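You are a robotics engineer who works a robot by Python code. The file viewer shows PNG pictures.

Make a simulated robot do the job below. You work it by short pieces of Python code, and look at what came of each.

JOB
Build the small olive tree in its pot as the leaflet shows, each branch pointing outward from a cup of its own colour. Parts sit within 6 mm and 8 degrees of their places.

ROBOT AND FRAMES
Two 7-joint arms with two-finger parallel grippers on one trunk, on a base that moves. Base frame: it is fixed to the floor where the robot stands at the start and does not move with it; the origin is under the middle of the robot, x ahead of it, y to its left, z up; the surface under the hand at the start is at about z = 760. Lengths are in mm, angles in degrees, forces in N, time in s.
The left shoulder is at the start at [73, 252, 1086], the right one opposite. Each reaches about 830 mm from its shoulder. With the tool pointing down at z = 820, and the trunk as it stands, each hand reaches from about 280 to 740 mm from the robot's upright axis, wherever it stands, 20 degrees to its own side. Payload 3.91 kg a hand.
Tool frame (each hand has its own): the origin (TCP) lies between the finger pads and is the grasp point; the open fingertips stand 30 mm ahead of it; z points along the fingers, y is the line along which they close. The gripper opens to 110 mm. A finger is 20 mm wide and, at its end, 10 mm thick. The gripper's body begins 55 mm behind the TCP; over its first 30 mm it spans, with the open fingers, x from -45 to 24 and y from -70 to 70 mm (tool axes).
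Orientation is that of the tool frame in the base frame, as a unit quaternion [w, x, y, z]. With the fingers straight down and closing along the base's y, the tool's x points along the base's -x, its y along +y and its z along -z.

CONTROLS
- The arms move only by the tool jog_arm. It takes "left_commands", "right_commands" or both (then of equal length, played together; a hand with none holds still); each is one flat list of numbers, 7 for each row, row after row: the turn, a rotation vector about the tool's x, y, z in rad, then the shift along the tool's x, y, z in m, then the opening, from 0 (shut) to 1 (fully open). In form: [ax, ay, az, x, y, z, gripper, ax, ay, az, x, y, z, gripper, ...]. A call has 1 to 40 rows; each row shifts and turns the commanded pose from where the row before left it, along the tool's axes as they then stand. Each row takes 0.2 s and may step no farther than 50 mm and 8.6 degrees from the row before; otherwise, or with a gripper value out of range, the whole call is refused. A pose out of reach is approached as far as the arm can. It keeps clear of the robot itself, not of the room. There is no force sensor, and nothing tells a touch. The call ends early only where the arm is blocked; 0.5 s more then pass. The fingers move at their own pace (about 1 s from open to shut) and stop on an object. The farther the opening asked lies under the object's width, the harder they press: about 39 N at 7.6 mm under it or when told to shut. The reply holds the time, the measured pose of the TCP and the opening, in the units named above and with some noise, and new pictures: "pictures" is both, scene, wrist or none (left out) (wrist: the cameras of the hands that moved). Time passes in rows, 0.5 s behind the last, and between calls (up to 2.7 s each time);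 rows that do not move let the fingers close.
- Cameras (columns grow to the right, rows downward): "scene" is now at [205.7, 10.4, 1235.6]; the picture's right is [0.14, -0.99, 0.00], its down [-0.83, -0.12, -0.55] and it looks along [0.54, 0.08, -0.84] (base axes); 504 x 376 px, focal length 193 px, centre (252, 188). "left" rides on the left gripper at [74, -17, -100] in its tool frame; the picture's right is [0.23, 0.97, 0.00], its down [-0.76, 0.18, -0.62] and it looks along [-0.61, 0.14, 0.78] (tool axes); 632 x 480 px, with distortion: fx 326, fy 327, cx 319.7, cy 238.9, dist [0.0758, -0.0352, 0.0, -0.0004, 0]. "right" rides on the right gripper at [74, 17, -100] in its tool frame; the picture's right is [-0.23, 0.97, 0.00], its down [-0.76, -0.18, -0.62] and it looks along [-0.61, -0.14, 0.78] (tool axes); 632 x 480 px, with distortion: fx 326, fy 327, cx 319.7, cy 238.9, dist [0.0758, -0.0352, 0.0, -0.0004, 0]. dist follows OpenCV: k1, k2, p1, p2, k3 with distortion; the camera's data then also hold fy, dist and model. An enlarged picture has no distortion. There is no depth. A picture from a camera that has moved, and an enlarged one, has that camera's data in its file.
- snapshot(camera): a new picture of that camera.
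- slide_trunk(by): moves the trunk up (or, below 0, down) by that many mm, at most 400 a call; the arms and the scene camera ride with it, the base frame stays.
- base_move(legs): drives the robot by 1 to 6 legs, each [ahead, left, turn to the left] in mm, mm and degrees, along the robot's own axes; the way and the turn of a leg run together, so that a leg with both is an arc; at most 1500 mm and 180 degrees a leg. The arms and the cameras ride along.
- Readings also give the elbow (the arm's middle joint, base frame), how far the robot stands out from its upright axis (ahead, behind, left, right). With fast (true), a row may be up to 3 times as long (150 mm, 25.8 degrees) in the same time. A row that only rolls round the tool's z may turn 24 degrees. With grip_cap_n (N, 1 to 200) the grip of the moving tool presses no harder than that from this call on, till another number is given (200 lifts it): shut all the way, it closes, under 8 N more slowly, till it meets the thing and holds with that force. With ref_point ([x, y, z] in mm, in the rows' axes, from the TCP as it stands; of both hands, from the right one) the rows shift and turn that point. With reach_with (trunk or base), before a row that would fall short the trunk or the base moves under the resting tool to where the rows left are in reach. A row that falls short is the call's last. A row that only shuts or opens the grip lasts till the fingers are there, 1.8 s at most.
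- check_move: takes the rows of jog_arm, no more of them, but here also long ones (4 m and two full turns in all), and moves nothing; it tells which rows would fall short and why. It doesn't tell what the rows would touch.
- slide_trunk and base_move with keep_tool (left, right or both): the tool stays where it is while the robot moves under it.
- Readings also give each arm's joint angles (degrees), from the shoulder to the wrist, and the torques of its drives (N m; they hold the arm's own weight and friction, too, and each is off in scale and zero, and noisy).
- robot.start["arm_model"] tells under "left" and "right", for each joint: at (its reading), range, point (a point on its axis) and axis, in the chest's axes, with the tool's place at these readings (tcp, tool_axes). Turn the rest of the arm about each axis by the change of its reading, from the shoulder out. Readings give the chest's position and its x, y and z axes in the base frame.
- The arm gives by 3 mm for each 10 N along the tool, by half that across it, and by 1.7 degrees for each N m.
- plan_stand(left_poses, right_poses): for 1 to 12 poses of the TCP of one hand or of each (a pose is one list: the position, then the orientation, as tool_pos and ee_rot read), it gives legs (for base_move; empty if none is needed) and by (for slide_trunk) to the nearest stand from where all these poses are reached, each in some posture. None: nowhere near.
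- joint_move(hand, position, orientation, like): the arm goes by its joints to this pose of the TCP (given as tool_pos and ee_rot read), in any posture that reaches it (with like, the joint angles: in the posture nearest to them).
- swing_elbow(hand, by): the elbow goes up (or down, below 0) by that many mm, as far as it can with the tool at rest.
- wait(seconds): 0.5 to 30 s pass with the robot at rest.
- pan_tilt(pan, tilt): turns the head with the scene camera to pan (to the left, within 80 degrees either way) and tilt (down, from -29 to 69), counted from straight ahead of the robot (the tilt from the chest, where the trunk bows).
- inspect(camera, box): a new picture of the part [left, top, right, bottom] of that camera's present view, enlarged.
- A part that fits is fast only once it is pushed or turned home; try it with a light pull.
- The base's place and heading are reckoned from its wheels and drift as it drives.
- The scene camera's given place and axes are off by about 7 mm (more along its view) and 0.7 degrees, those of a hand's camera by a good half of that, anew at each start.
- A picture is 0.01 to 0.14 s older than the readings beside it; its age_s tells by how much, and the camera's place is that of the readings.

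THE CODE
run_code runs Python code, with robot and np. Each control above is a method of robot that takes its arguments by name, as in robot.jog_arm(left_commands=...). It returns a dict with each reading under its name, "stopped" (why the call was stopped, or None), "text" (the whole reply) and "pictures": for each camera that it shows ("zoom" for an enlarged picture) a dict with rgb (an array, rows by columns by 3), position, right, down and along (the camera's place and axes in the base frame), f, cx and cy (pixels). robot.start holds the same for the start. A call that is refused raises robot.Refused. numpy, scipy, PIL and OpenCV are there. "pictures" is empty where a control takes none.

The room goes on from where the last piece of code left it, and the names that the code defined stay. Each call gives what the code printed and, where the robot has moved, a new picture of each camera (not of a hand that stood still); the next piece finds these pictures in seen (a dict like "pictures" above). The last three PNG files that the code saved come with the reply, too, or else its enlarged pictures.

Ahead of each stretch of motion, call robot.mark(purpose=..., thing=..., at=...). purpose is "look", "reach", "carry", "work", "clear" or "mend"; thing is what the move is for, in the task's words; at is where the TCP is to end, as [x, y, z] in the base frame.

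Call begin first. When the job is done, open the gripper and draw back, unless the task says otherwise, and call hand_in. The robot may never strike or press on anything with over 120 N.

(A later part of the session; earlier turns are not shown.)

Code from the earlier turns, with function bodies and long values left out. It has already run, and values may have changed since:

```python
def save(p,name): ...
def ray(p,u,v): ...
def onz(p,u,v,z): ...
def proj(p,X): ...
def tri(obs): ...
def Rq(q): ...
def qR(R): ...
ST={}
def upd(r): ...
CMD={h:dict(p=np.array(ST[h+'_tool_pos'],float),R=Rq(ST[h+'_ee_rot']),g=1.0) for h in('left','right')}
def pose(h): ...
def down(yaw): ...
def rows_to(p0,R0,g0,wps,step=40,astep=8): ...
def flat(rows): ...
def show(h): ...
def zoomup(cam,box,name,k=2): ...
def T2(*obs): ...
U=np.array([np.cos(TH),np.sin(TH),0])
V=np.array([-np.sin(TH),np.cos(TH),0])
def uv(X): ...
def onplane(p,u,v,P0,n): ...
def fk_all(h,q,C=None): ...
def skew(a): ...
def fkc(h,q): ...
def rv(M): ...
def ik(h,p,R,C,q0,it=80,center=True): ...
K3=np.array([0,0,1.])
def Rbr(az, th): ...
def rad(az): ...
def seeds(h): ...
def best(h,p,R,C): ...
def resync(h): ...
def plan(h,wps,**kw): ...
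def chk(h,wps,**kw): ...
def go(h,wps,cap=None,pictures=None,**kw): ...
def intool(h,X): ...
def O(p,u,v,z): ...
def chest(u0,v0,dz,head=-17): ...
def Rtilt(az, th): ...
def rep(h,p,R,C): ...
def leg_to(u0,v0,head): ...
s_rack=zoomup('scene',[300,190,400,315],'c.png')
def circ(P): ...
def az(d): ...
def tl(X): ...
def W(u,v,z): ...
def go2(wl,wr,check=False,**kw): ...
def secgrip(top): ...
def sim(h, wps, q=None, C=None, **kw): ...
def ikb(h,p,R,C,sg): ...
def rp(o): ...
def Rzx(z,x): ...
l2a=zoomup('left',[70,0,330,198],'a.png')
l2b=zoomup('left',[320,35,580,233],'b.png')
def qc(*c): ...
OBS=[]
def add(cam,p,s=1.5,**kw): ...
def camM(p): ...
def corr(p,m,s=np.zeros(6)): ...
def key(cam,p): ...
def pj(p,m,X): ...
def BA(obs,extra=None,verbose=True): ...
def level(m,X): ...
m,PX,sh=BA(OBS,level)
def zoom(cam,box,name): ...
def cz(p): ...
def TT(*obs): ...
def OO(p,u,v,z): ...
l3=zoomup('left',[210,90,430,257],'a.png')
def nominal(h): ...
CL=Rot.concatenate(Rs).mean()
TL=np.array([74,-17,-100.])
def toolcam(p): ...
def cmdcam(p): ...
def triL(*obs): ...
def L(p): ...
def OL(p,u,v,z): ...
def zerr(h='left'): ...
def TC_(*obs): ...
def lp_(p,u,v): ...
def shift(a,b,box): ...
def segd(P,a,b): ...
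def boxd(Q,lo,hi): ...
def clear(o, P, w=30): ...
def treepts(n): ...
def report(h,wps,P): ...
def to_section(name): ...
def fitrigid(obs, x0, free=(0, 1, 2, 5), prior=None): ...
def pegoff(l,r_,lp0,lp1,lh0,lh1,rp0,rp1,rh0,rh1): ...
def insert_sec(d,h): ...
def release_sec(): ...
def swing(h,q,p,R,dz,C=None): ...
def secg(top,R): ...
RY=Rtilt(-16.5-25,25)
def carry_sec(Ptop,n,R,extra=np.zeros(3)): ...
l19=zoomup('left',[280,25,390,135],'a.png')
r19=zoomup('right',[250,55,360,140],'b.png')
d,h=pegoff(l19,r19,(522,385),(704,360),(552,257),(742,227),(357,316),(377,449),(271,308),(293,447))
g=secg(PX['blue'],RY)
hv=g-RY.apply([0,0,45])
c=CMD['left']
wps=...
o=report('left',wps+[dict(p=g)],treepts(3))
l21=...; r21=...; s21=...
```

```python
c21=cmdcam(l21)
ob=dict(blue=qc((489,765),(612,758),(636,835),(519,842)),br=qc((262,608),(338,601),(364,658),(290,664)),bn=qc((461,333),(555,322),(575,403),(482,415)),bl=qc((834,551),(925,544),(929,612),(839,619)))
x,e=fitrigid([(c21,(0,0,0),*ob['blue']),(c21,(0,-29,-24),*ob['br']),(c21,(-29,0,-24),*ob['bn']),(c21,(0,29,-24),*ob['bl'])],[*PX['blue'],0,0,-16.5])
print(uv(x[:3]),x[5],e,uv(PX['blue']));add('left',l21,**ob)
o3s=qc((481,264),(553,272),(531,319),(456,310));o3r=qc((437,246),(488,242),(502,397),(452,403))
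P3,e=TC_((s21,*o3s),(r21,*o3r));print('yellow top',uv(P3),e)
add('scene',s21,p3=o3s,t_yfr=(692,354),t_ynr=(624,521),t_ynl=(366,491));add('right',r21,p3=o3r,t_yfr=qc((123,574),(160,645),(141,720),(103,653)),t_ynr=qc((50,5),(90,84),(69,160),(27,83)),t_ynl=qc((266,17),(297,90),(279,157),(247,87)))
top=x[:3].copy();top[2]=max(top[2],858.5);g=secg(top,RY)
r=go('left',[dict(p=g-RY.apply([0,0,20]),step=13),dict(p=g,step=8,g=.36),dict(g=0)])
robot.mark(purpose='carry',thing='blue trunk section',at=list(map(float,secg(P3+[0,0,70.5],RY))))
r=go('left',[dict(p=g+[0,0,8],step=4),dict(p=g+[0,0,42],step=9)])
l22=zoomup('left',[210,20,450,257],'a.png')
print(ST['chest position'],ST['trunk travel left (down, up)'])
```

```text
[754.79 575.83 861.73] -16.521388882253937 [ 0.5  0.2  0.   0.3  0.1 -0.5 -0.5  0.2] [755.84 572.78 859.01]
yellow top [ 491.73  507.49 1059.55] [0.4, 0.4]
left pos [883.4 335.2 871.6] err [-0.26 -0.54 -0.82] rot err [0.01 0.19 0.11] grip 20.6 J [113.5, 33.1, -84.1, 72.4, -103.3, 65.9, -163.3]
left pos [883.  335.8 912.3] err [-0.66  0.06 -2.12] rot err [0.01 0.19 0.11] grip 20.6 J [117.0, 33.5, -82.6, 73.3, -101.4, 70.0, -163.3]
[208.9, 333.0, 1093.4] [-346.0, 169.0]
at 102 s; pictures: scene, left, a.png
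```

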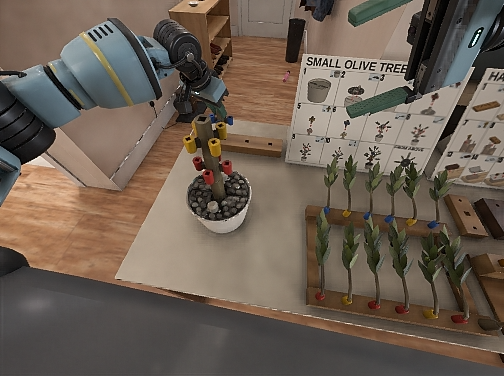

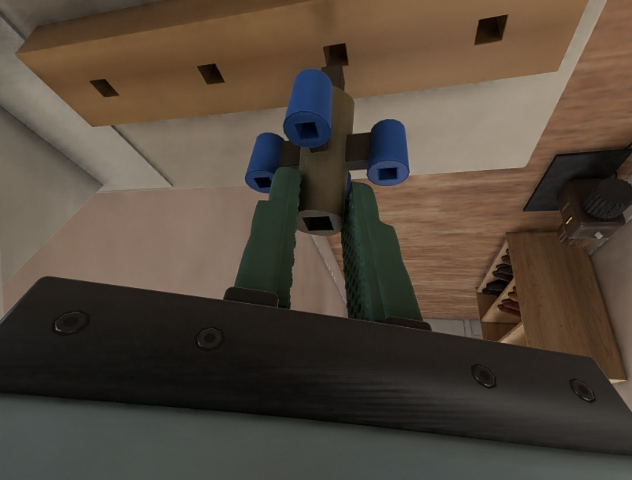

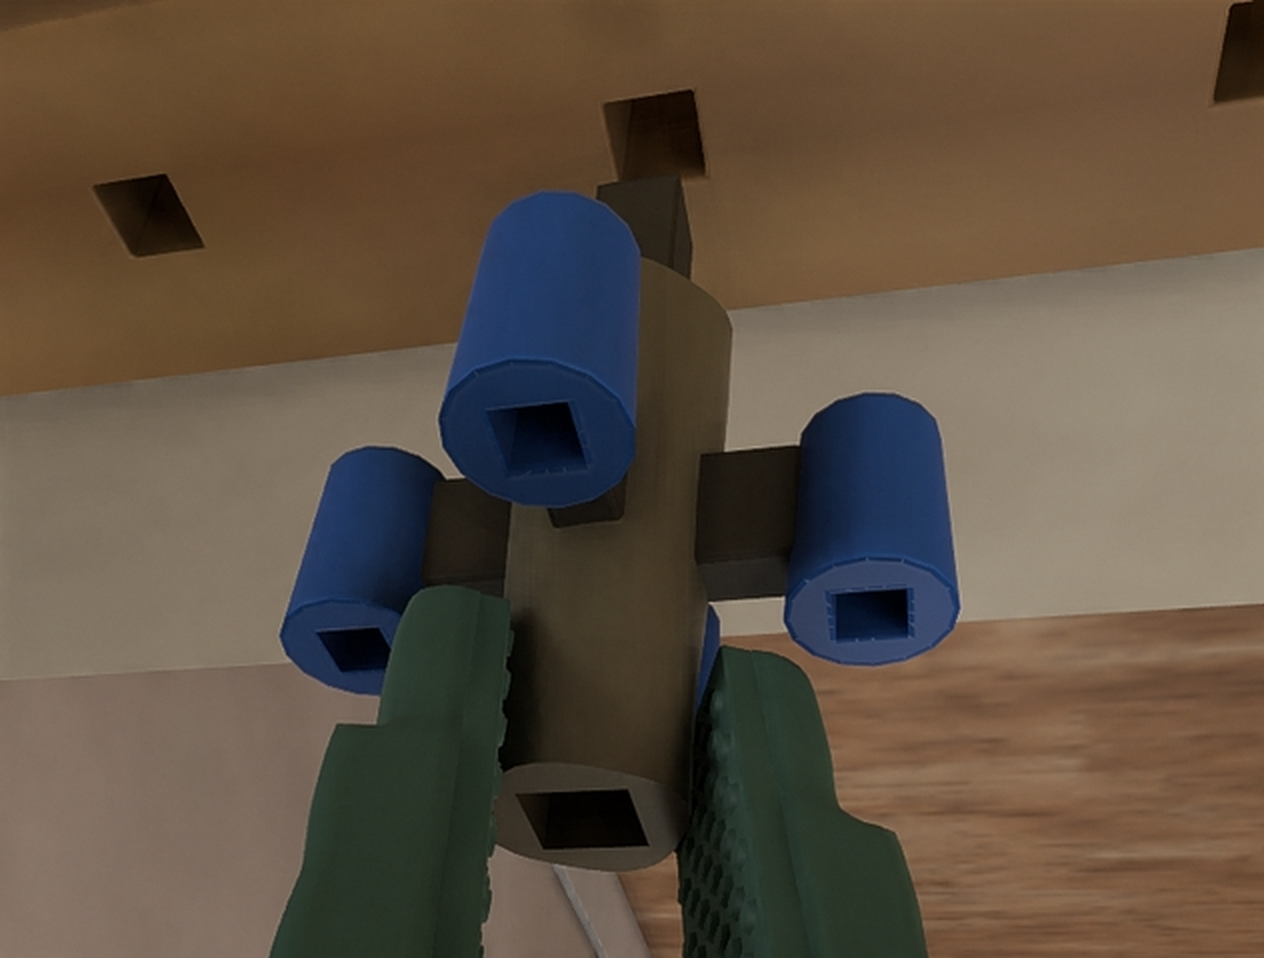

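```python
c22=cmdcam(l22)
x,e=fitrigid([(c22,(0,0,0),*qc((514,793),(628,789),(652,847),(543,850))),(c22,(-29,0,-24),*qc((484,406),(574,399),(594,471),(505,477))),(c22,(0,29,-24),*qc((826,589),(913,585),(914,639),(829,644))),(c22,(-5.4,-5.4,-94.5),597,186),(c22,(-5.4,5.4,-94.5),680,177)],[*(top+[0,0,42]),0,0,-16.5],free=range(6))
print(uv(x[:3]),x[3:],e,uv(top))
ex=-(x[:3]-top-[0,0,42])+K3*2.5-0.5*U+1.5*V;print(uv(ex))
wps=carry_sec(P3,3,RY,ex)
o=sim('left',wps)
if min(v[0] for v in clear(o,treepts(3)).values())>30 and min(x_[2] for x_ in o)>3:
    r=go('left',wps)
    l23=zoomup('left',[280,25,390,135],'a.png');r23=zoomup('right',[315,45,425,130],'b.png')
```

```text
[755.9  575.7  901.94] [ -0.62  -0.1  -16.73] [ 0.7  0.1 -0.1 -0.6 -0.6  0.8  1.3  1.4 -1.2 -1.6] [754.79 575.83 861.73]
[-1.61  1.63  4.29]
17 rows; end [ 146.   40.  -68.  114.  -77.  101. -125.] margin 7.3 ikerr 0.0 {'wrist': (132, 0), 'fore': (95, 0), 'elbow': (181, 0), 'upper': (183, 0), 'cam': (95, 1), 'body': (134, 0)}
17 rows: every row is in reach
left pos [ 614.2  350.  1176.5] err [ 1.28 -0.33  0.47] rot err [0.01 0.19 0.11] grip 20.6 J [146.6, 39.6, -68.6, 113.6, -76.1, 100.5, -124.6]
at 105 s; pictures: scene, left, a.png, b.png
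```

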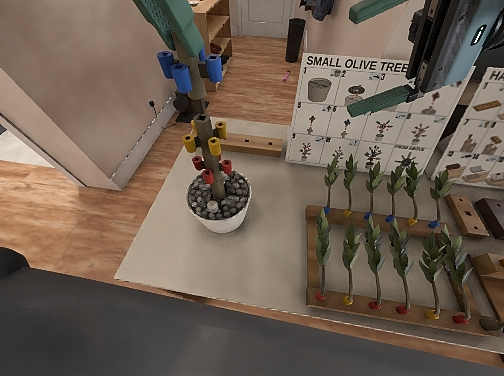

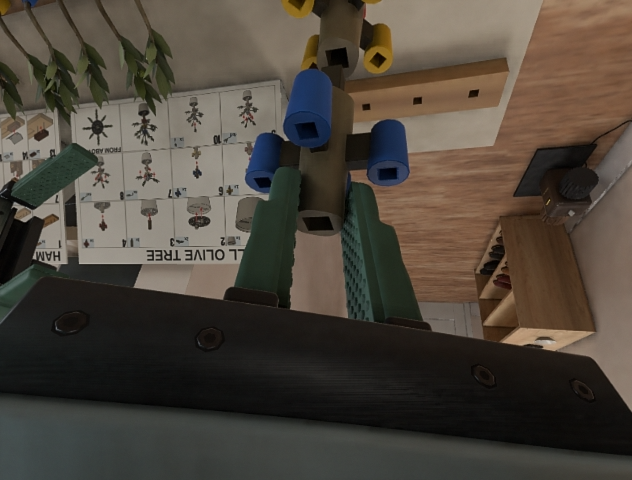

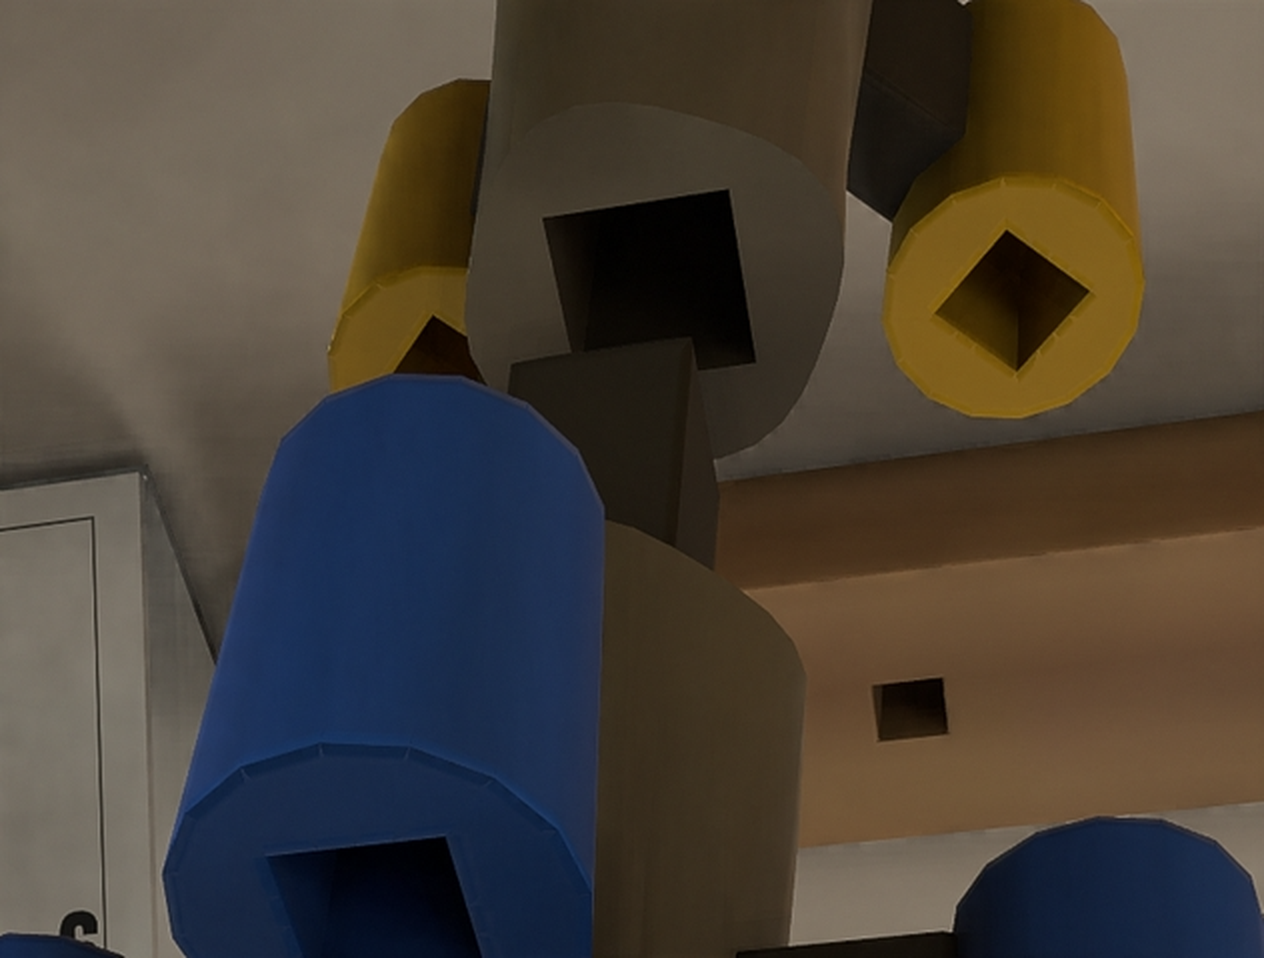

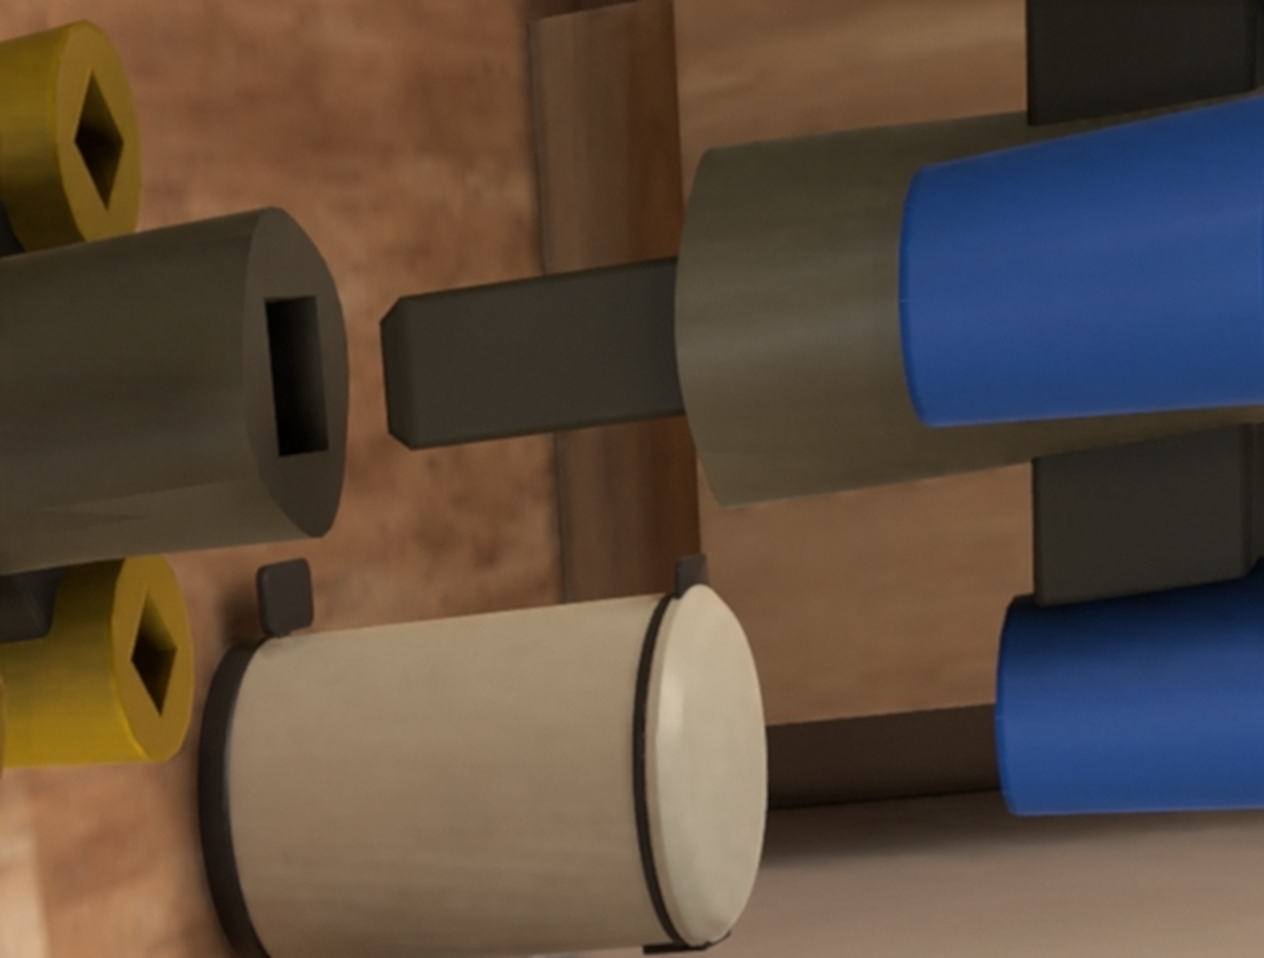

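```python
d,h=pegoff(l23,r23,(511,365),(691,337),(542,218),(729,189),(399,297),(411,450),(264,299),(280,456))
if np.linalg.norm(d)<4:
    insert_sec(d,h)
    r24=zoomup('right',[315,45,425,130],'b.png')
```

```text
corner [ 1.4  -1.18 11.68] [0.3, 0.3] [0.3, 0.3] left [ 1.36 -1.47 11.68] right [ 1.12 -1.34 11.68] hole [ 485.98  505.47 1058.23] yaw 74.04444563816307 73.32689454481525
left pos [ 612.2  350.9 1160.8] err [-0.08 -1.16  1.96] rot err [0.01 0.19 0.11] grip 20.6 J [146.1, 40.6, -70.1, 116.0, -76.8, 98.6, -123.8]
left pos [ 611.7  351.2 1140.9] err [-0.58 -0.86  3.06] rot err [0.08 0.05 0.15] grip 20.6 J [143.0, 41.9, -71.2, 119.4, -79.3, 96.5, -122.7]
[11.04, -1.62, 3.84, -3.01, -0.06, -0.17, -0.07]
at 108 s; pictures: scene, left, b.png
```

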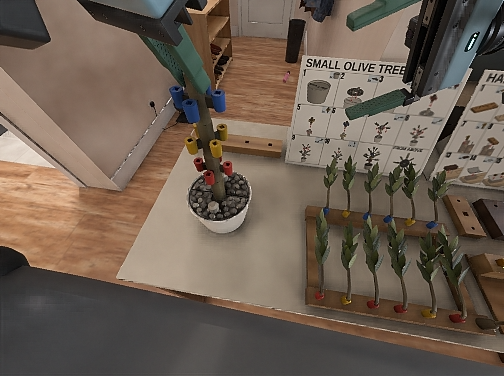

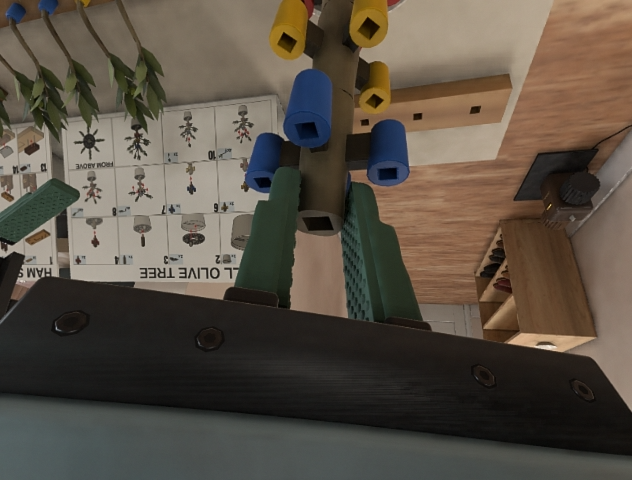

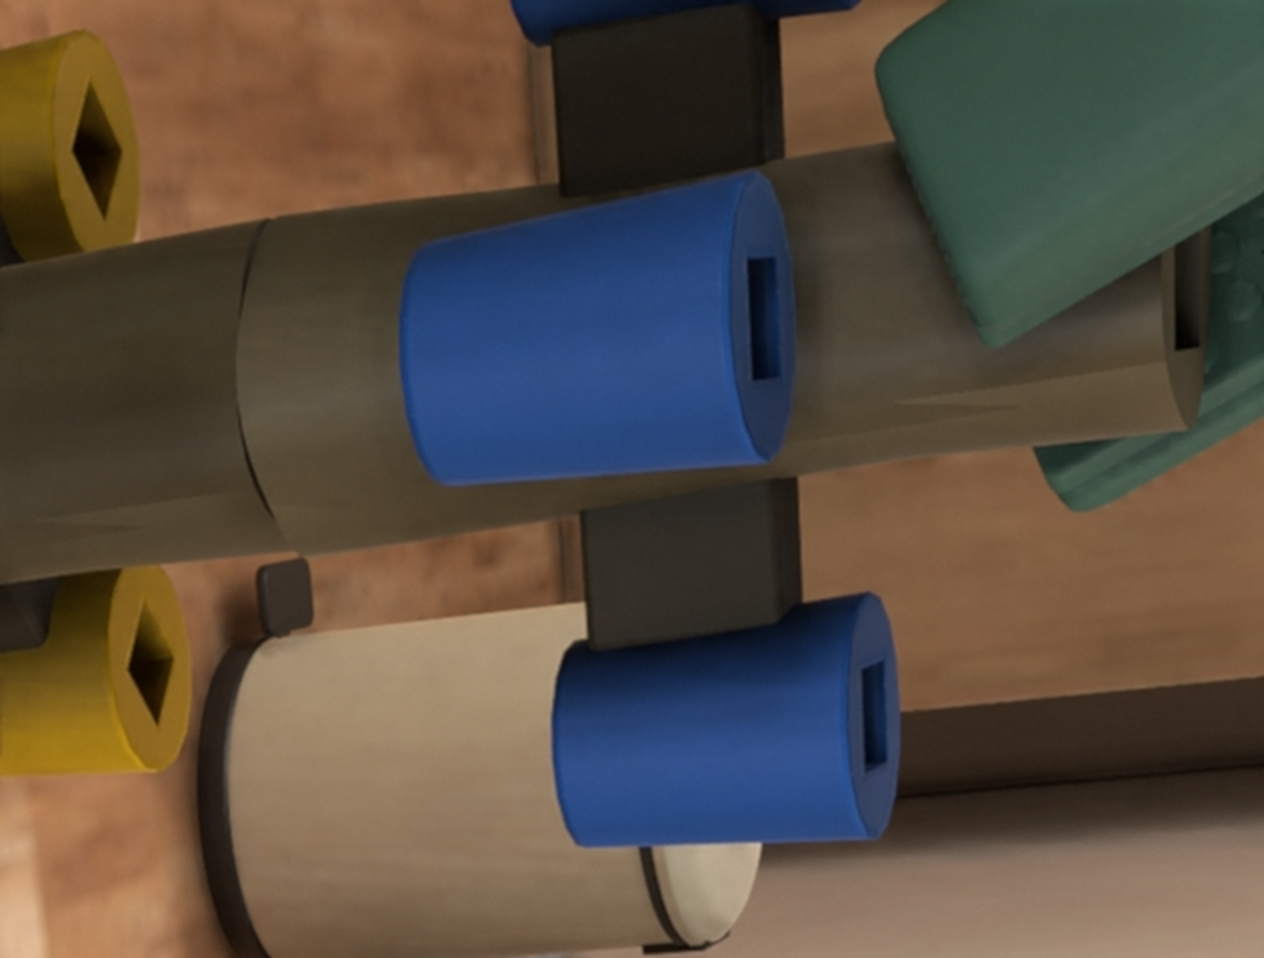

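```python
lb=zoomup('left',[0,0,190,144],'a.png')
sb1=zoomup('scene',[310,145,414,225],'b.png')
sb2=zoomup('scene',[385,205,504,335],'c.png')
```

```text
at 108 s; pictures: a.png, b.png, c.png
```

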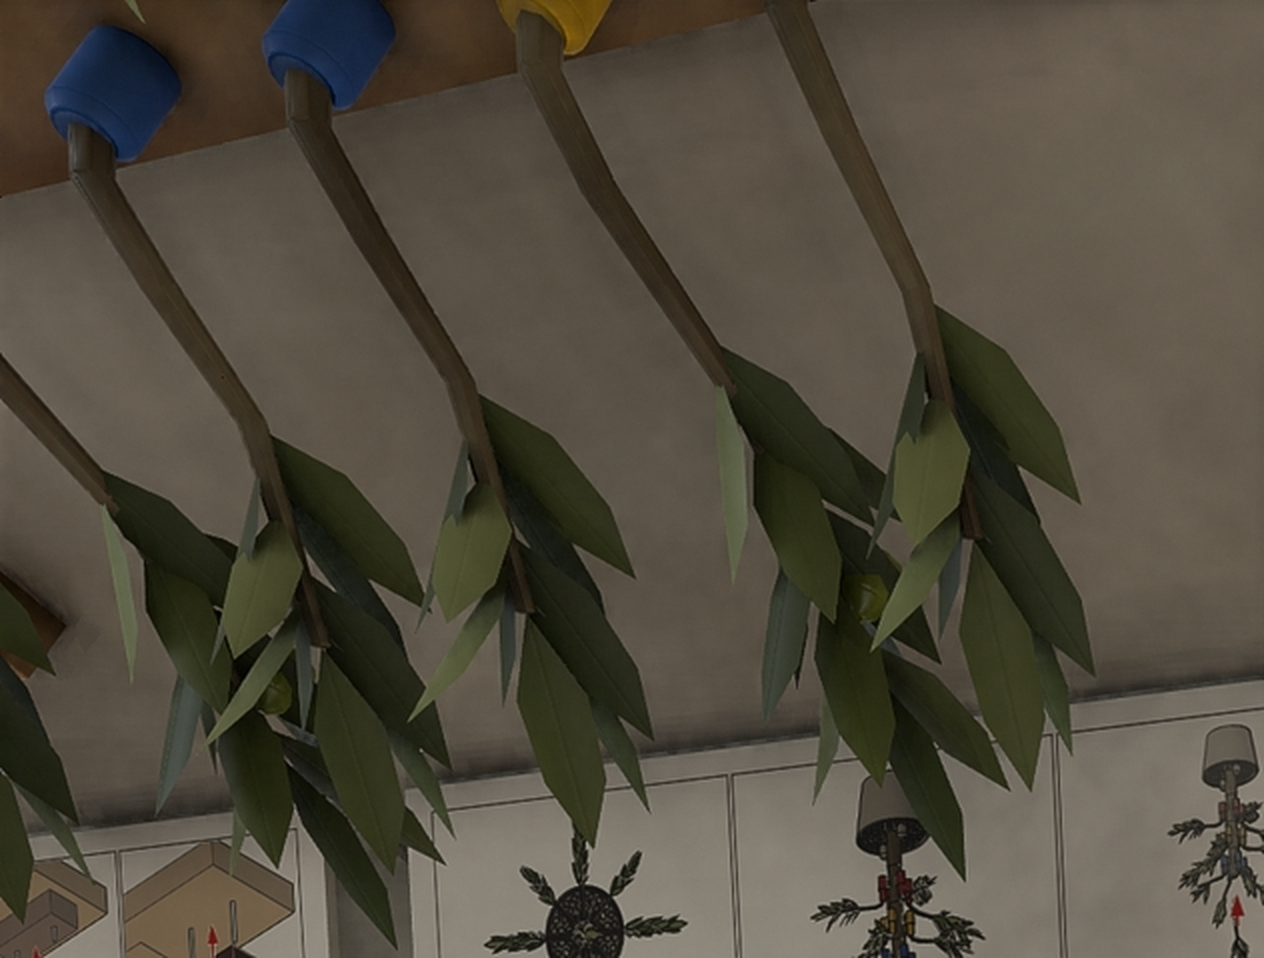

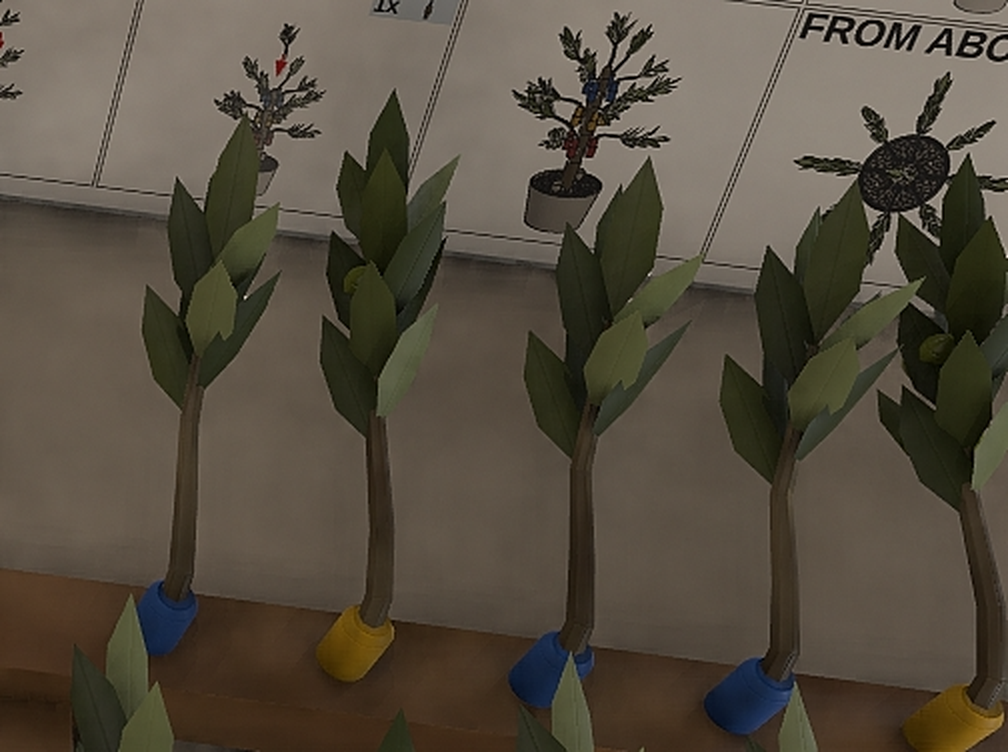

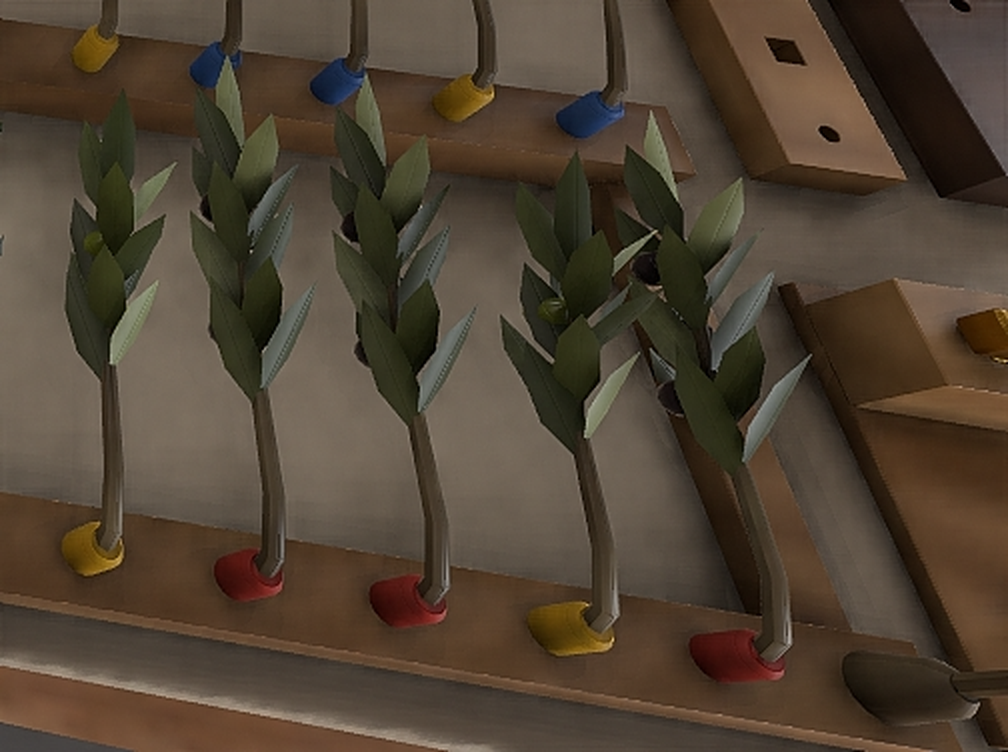

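```python
U2=rad(-16.5);V2=rad(73.5)
for n,o in dict(b3=((lb,306,75),(sb1,577,648)),b4=((lb,90,128),(sb1,779,674)),y2=((lb,540,15),(sb1,376,620)),b3tip=((lb,594,846),(sb1,649,157)),y2tip=((lb,966,880),(sb1,394,89)),y2leaf=((lb,722,385),(sb1,380,415))).items():
    X,e=TC_(*o);print(n,uv(X),e);PX[n]=X
def prof(p,S,pts,up=20):
    out=[]
    for u,v in pts:
        X=onplane(cz(p),u/2,v/2,S,V2)-S;out.append((round(float(X@U2),1),round(float(X[2]),1)))
    return out
print('blue',prof(lb,PX['b3'],[(345,15),(306,75),(308,125),(463,385),(524,610),(594,846),(409,720),(636,578),(655,740)]))
print('blue4',prof(lb,PX['b4'],[(130,72),(90,128),(92,175),(252,425),(318,645)]))
print('yellow',prof(lb,PX['y2'],[(540,15),(540,70),(603,195),(722,385),(966,880),(734,584),(882,785)]))
zs_=PX['b3'][2]
for nm,pts in dict(red=[(770,660),(713,657),(780,638),(775,580),(738,468),(652,112),(812,354)],red4=[(432,601),(390,601),(437,580),(436,525),(417,420),(367,75)],yel=[(600,628),(552,628),(606,610),(601,550),(582,445),(576,151)]).items():
    S=OO(sb2,*pts[0],zs_);print(nm,uv(S),prof(sb2,S,pts))
print('top',uv(OO(sb2,868,682,788)))
for u,v in((325,632),(493,662),(665,690),(835,718)): print(uv(OO(dict(s_rack,cam='scene'),u,v,zs_)))
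```

```text
b3 [528.79 134.83 804.89] [1.5, 1.5]
b4 [529.47  83.54 805.72] [1.6, 1.6]
y2 [528.04 187.39 804.4 ] [1.9, 1.9]
b3tip [632.09 139.04 888.23] [0.5, 0.5]
y2tip [668.28 191.92 868.07] [0.6, 0.6]
y2leaf [580.31 189.83 828.75] [0.9, 0.9]
blue [(-1.7, -18.9), (-0.8, -1.5), (3.6, 6.3), (44.0, 21.4), (72.6, 49.8), (105.2, 80.3), (65.8, 88.1), (87.0, 22.4), (105.7, 49.4)]
blue4 [(-1.7, -18.1), (-0.8, -1.5), (3.4, 6.0), (43.3, 21.8), (72.1, 50.4)]
yellow [(-1.0, -2.0), (3.4, 6.7), (20.9, 14.1), (53.0, 21.3), (142.8, 60.0), (72.1, 53.4), (116.2, 59.7)]
red [329.7   -0.77 804.89] [(-0.0, 0.0), (1.2, -21.0), (5.9, 6.6), (21.7, 12.9), (54.8, 15.7), (177.0, 39.3), (82.6, 57.2)]
red4 [328.16 103.51 804.89] [(0.0, -0.0), (1.2, -22.0), (5.7, 5.1), (21.3, 11.4), (53.5, 15.4), (176.7, 38.1)]
yel [329.63  50.82 804.89] [(0.0, 0.0), (0.8, -21.0), (4.9, 4.9), (21.7, 10.8), (52.9, 17.3), (144.1, 57.9)]
top [331.56 -45.72 788.  ]
[324.66 263.06 804.89]
[325.27 209.26 804.89]
[326.65 155.37 804.89]
[327.9  103.3  804.89]
at 108 s; pictures: none, as the robot has not moved
```

```python
A0=-16.6
TILT=dict(red=25,yel=15,blue=3);TIP=dict(red=(21.5,3.0),yel=(21.5,4.0),blue=(24,5.5))
def brpose(S,a,col,dth=0):
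    # S: top of the sleeve; a: azimuth of the branch in the base frame
    R=Rbr(a,TILT[col]+dth);Rs=Rbr(a,dth)
    tip=np.array(S)+Rs.apply([TIP[col][0],0,-TIP[col][1]]);return tip-R.apply([0,0,30]),R
CUPZ=dict(red=966,yel=1036,blue=1106)
RACK=dict(R1=(324.7,263),Y1=(325.3,210),R2=(326.6,156),R3=(327.9,103.4),Y2=(329,50.8),R4=(329.7,-1),B1=(527.5,240),Y3=(528,187.4),B2=(528.8,134.8),B3=(529.5,82.5),Y4=(530,30),B4=(530.5,-22))
COL=dict(R='red',Y='yel',B='blue')
for (u0,v0,dz) in [(55,70,90),(70,70,120)]:
    C=chest(u0,v0,dz,-17.6);print('stand',u0,v0,dz)
    for n in('R1','R4','Y2','Y4','B4'):
        p,R=brpose(W(*RACK[n],805),A0,COL[n[0]]);print(n,rp(ikb('left',p,R,C,1)))
    for col,azs in(('red',(0,90,180,270)),('yel',(45,135,225,315)),('blue',(0,90,180,270))):
        for a in azs:
            p,R=brpose(W(491,509,CUPZ[col]+18+15)+29*rad(a+A0),a+A0,col);print(col,a,rp(ikb('left',p,R,C,1)))
```

```text
stand 55 70 90
R1  26 [  95   47 -101  118  -89   82   72]
R4  25 [  95    2 -100   89  -83   80   87]
Y2  34 [  96   11 -101  106  -95   79   96]
Y4  19 [ 99  -4 -97  52 -85  85  56]
B4  15 [ 98  -8 -95  56 -99  80  66]
red 0  12 [ 135   50 -124   69  -65  103   15]
red 90  23 [101  83 -73  87 -67  92  96]
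red 180  10 [  95  102  -70  134 -101   68 -143]
red 270  15 [ 139   60 -117  117  -96  100  -36]
yel 45  11 [ 142   65 -114   77  -67  104   58]
yel 135  16 [102  92 -60 110 -77  93 156]
yel 225  12 [133  79 -90 126 -92 103 -88]
yel 315  12 [ 147   55 -119   93  -75  103  -12]
blue 0  10 [ 152   60 -113   83  -72  105   23]
blue 90   5 [ 152   74 -107   91  -76  110  109]
blue 180   3 [ 145   80  -92  111  -75  112 -145]
blue 270   9 [ 153   65 -107  104  -73  106  -51]
stand 70 70 120
R1  28 [  89   46 -101  116  -93   80   71]
R4  25 [  89    2 -101   87  -87   79   86]
Y2  34 [  90   11 -102  104 -100   79   95]
Y4  19 [ 94  -4 -97  50 -88  83  56]
B4  14 [  92   -9  -95   55 -102   79   66]
red 0  14 [ 128   52 -120   72  -68  101   16]
red 90  28 [ 95  84 -74  88 -67  87  95]
red 180   9 [  90  103  -74  135 -106   63 -141]
red 270  16 [ 131   61 -116  118 -100   99  -34]
yel 45  13 [ 134   68 -108   80  -70  102   59]
yel 135  17 [ 96  95 -63 113 -78  87 155]
yel 225  14 [121  81 -85 129 -95 101 -87]
yel 315  14 [ 140   58 -117   96  -78  101  -10]
blue 0  12 [ 145   63 -111   88  -74  103   25]
blue 90   8 [ 146   77 -105   95  -78  107  110]
blue 180   6 [ 136   83  -89  115  -78  109 -145]
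blue 270  11 [ 146   68 -106  108  -75  104  -49]
at 108 s; pictures: none, as the robot has not moved
```

```python
release_sec()
c=CMD['left']
robot.mark(purpose='clear',thing='blue trunk section',at=list(map(float,c['p']+125*K3)))
r=upd(robot.slide_trunk(by=125));print(r['text'])
s25=zoomup('scene',[170,95,260,235],'a.png');l25=zoomup('left',[270,0,430,130],'b.png');r25=zoomup('right',[90,40,330,170],'c.png')
```

```text
left pos [ 612.2  349.5 1140.8] err [-0.08 -2.56  0.96] rot err [0.08 0.05 0.15] grip 48.7 J [143.0, 42.0, -71.3, 119.6, -79.4, 96.4, -122.6]
t: 111.1
left_tool_pos: [614.4, 350.5, 1264.8]
left_ee_rot: [0.202, 0.346, 0.913, -0.078]
left_grip_width: 48.7
left_joint angles: [114.3, 36.8, -58.6, 114.1, -89.6, 105.4, -127.4]
left_joint torques: [15.12, -1.26, 5.6, -2.12, -0.12, -0.16, -0.01]
left_elbow: [584.0, 667.9, 1273.9]
right_tool_pos: [603.6, 115.4, 1256.0]
right_ee_rot: [0.009, 0.011, 0.829, 0.559]
right_grip_width: 109.8
right_joint angles: [86.6, 25.6, -34.6, 82.5, -60.6, 89.7, -135.8]
right_joint torques: [19.89, 1.66, 6.03, 2.05, 0.7, -0.53, 0.25]
right_elbow: [356.1, -112.4, 1139.5]
trunk travel left (down, up): [-475.0, 39.0]
robot x, y, heading: [154.8, 350.0, -17.6]
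stands out: [604.0, 280.0, 507.0, 459.0]
chest position: [171.9, 345.3, 1226.9]
chest axes: [[0.9147, -0.2907, -0.2807], [0.3029, 0.953, 0.0], [0.2675, -0.085, 0.9598]]
head pan, tilt: [10.1, 55.0]
at 111 s; pictures: scene, right, left, a.png, b.png, c.png
```

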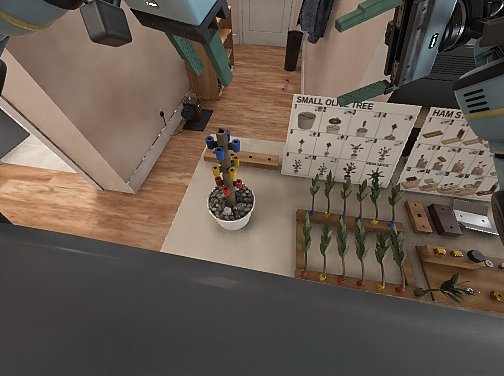

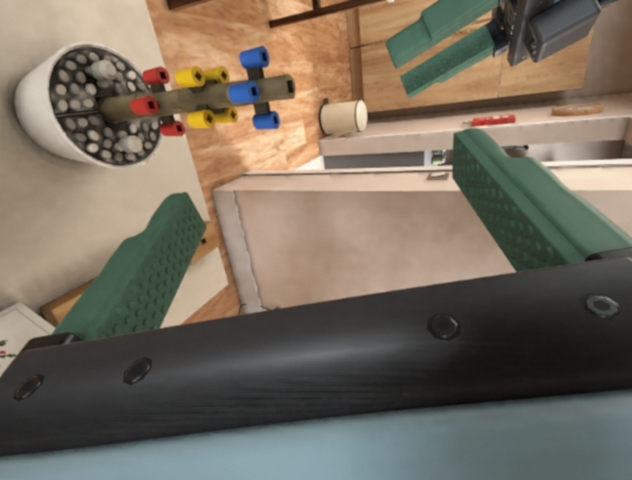

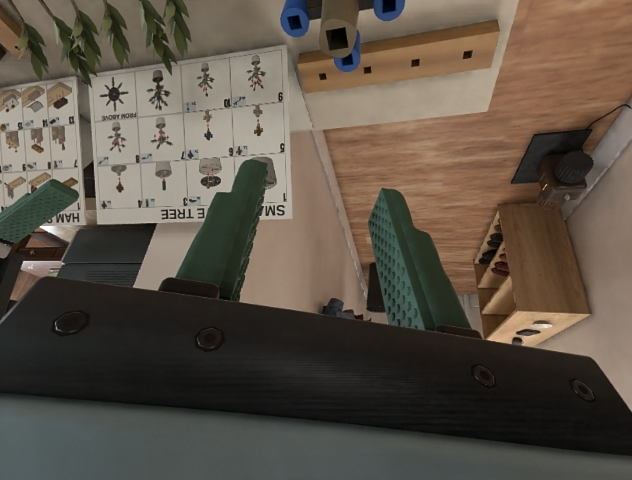

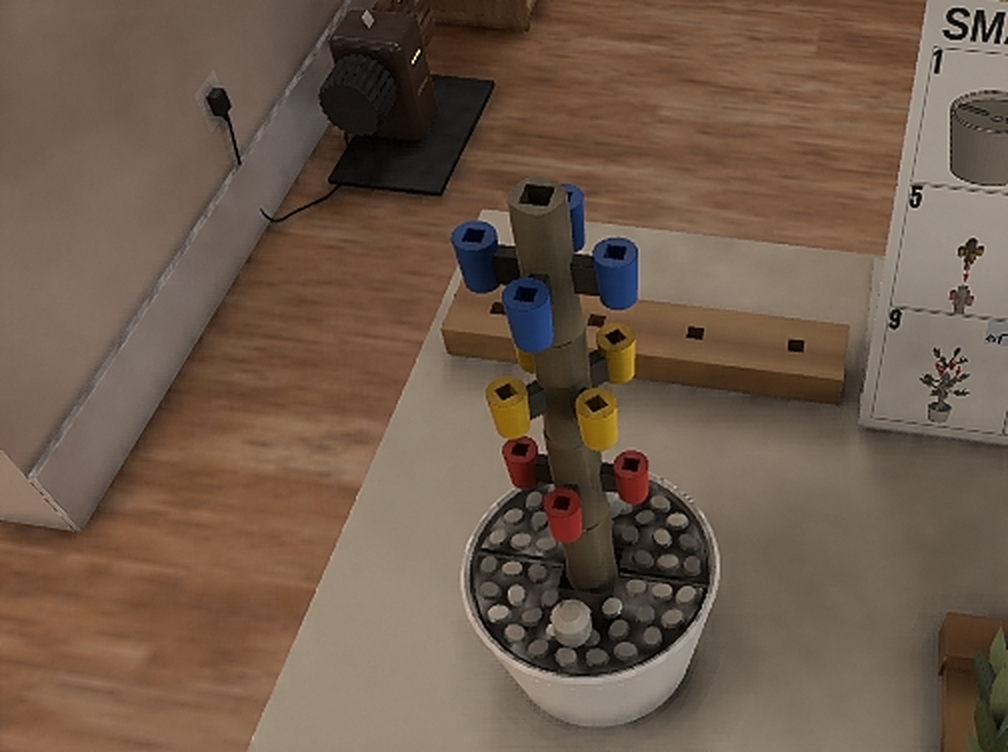

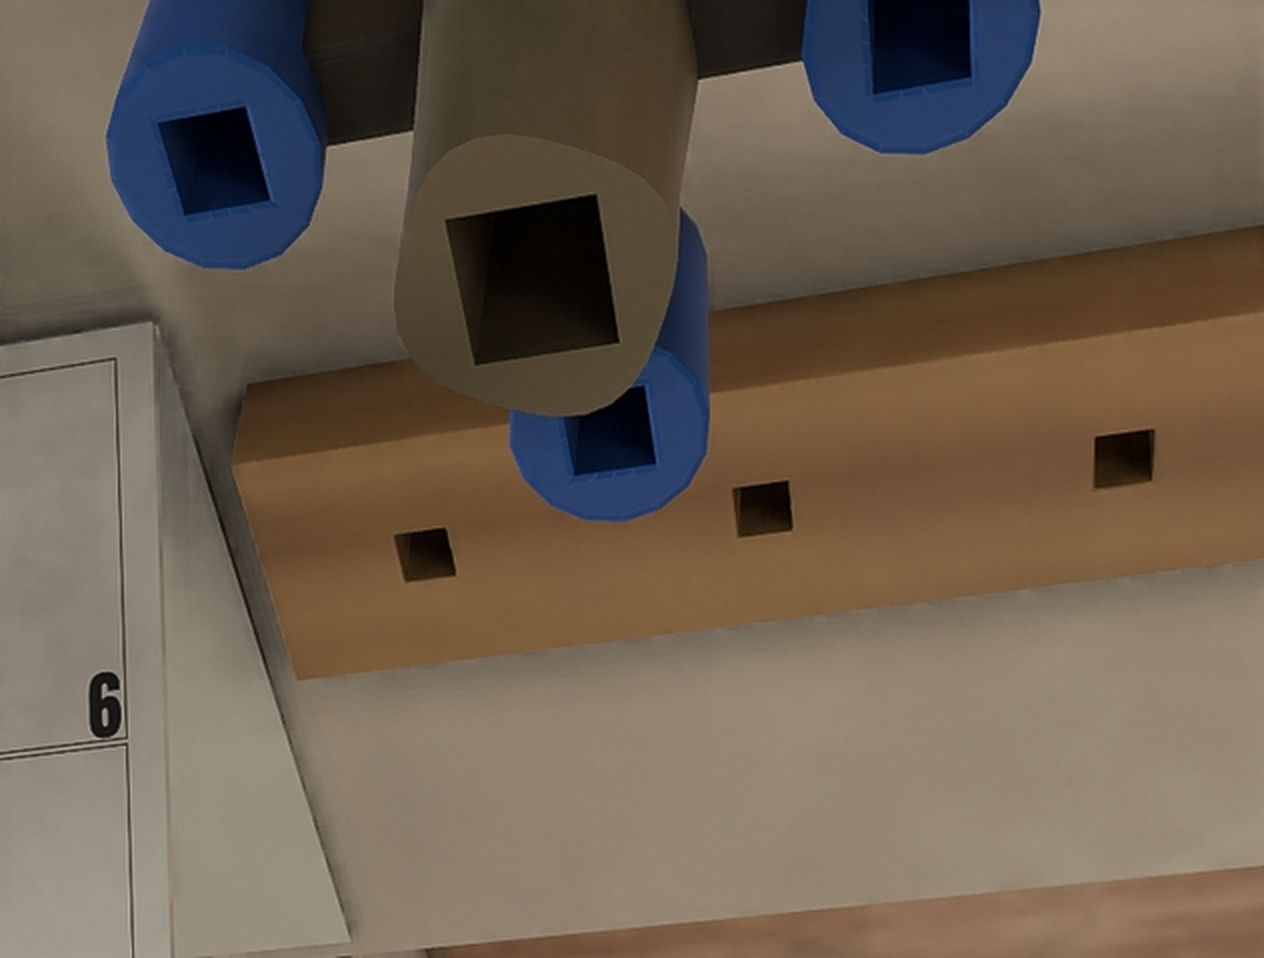

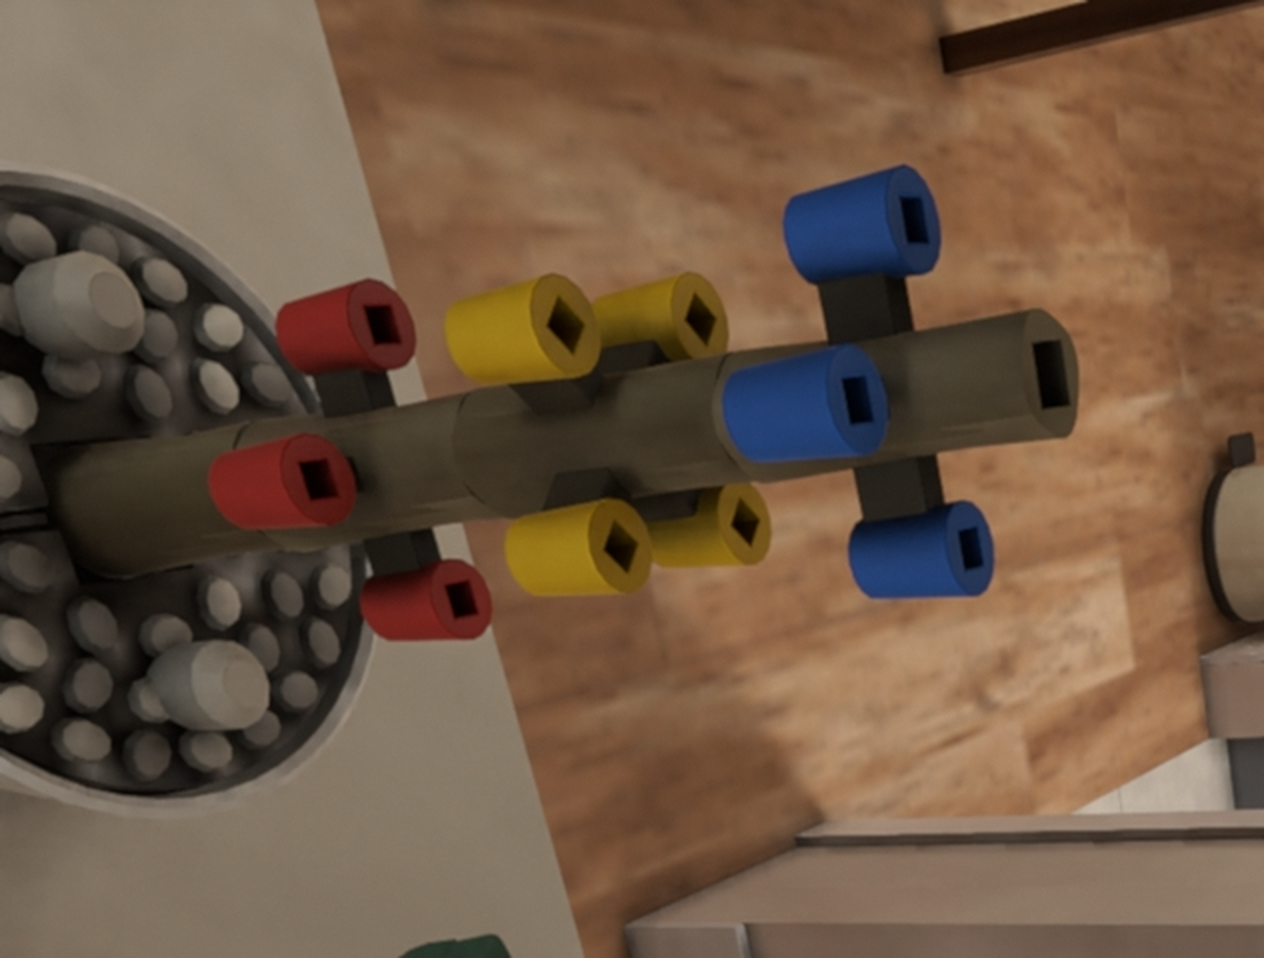

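```python
add('scene',s25,p4=(537,195),t_bl=(473,234),t_bn=(525,293),t_br=(617,252),t_ynl=(505,391),t_ynr=(597,403),t_yfr=(616,337),t_rl=(520,449),t_rn=(562,502),t_rr=(632,464))
add('right',r25,p4=(1050,375),t_bn=(915,220),t_br=(857,399),t_bf=(972,548),t_ynr=(566,324),t_ynl=(700,318),t_yfr=(620,546),t_rn=(382,324),t_rr=(316,479))
add('left',l25,p4=qc((445,219),(597,193),(620,342),(474,365)),t_br=qc((156,121),(251,102),(275,204),(183,221)),t_bf=(610,430))
OB=[o for o in OBS if sum(1 for o2 in OBS if o2[2]==o[2])>1]
def fingers(m,X):
    e=level(m,X)
    for z_,uv_,xt in((l3,(322,413),9.8),(l3,(995,558),9.8),(l2a,(577,700),9.8),(l2a,(580,905),-9.8),(l2b,(625,800),9.8)):
        q=dict(z_);q['position']=TL.copy();q['right'],q['down'],q['along']=CL.as_matrix().T
        P_=onplane(corr(q,m['left']),uv_[0]/2,uv_[1]/2,[0,0,30],K3);e.append((P_[0]-xt)/.8)
        e.append((abs(P_[1])-(25.9 if z_ is l3 else 56.0))/.6)
    return e
m,PX2,sh=BA(OB,fingers)
for n in('pot','p1','p2','p3','p4','t_rn','t_rr','t_ynl','t_ynr','t_yfr','t_bn','t_br','t_bf','c0','c1'): print(n,uv(PX2[n]))
print(np.std(np.array(list(sh.values())),0))
robot.mark(purpose='reach',thing='first red branch',at=list(map(float,brpose(W(*RACK['R1'],805),A0,'red')[0])))
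upd(robot.pan_tilt(pan=30,tilt=50))
r=upd(robot.base_move(legs=[leg_to(58,70,-17.6)]));print(r['text'])
for h in CMD: resync(h)
```

```text
rms 0.358920581915714 []
scene [-0.63 -4.3  -1.48  0.13  0.11 -0.55] +- [1.32 1.28 1.41 0.15 0.14 0.14]
left [-1.67 -1.8   2.11  0.1   0.27 -0.07] +- [0.38 0.44 0.69 0.13 0.1  0.1 ]
right [-0.04  3.29  9.65  0.28  0.05  0.12] +- [0.86 1.08 1.09 0.14 0.12 0.14]
pot [493.53 509.41 850.39]
p1 [493.98 509.08 920.1 ]
p2 [493.92 508.68 990.83]
p3 [ 493.82  508.35 1060.51]
p4 [ 494.33  508.31 1130.11]
t_rn [465.18 508.54 967.04]
t_rr [494.31 479.83 966.93]
t_ynl [ 473.24  529.11 1036.52]
t_ynr [ 473.71  487.94 1036.64]
t_yfr [ 514.41  488.19 1036.75]
t_bn [ 465.38  508.42 1106.59]
t_br [ 494.44  479.24 1106.6 ]
t_bf [ 523.05  508.85 1106.69]
c0 [726.82 692.46 761.53]
c1 [726.94 692.17 790.51]
[0.18 0.4  0.15 0.03 0.02 0.02]
t: 115.8
left_tool_pos: [530.5, 45.5, 1265.0]
left_ee_rot: [0.205, 0.346, 0.912, -0.078]
left_grip_width: 48.7
left_joint angles: [114.4, 36.8, -58.6, 114.1, -89.6, 105.5, -127.4]
left_joint torques: [14.59, -0.5, 5.69, -2.02, -0.25, -0.31, -0.07]
left_elbow: [500.5, 360.8, 1275.4]
right_tool_pos: [519.5, -189.8, 1256.7]
right_ee_rot: [0.01, 0.009, 0.83, 0.558]
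right_grip_width: 109.8
right_joint angles: [86.6, 25.7, -34.6, 82.7, -60.6, 89.7, -135.7]
right_joint torques: [19.91, 1.19, 6.21, 1.99, 0.59, -0.56, 0.21]
right_elbow: [277.0, -421.3, 1143.2]
trunk travel left (down, up): [-475.0, 39.0]
robot x, y, heading: [75.9, 39.5, -17.6]
stands out: [602.0, 280.0, 507.0, 459.0]
chest position: [88.8, 38.7, 1226.0]
chest axes: [[0.9154, -0.2898, -0.2796], [0.3017, 0.9534, -0.0004], [0.2667, -0.0839, 0.9601]]
head pan, tilt: [29.9, 49.9]
at 116 s; pictures: scene, right, left
```

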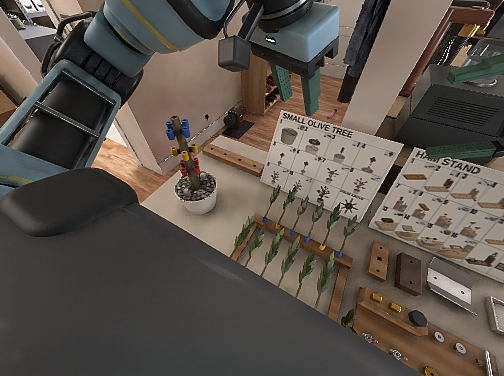

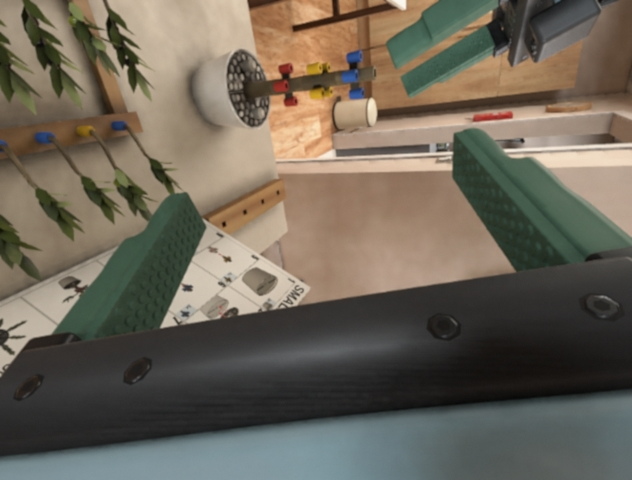

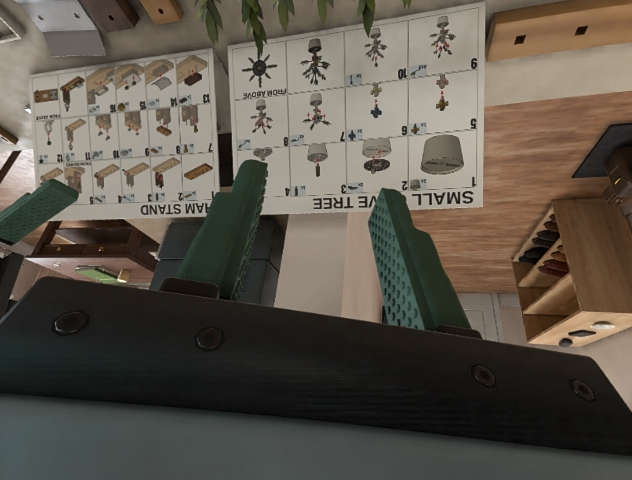

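```python
MNT=m
s26=zoomup('scene',[150,110,230,215],'a.png');r26=zoomup('right',[240,35,390,125],'b.png');r26b=zoomup('right',[0,0,200,200],'c.png')
```

```text
at 116 s; pictures: a.png, b.png, c.png
```

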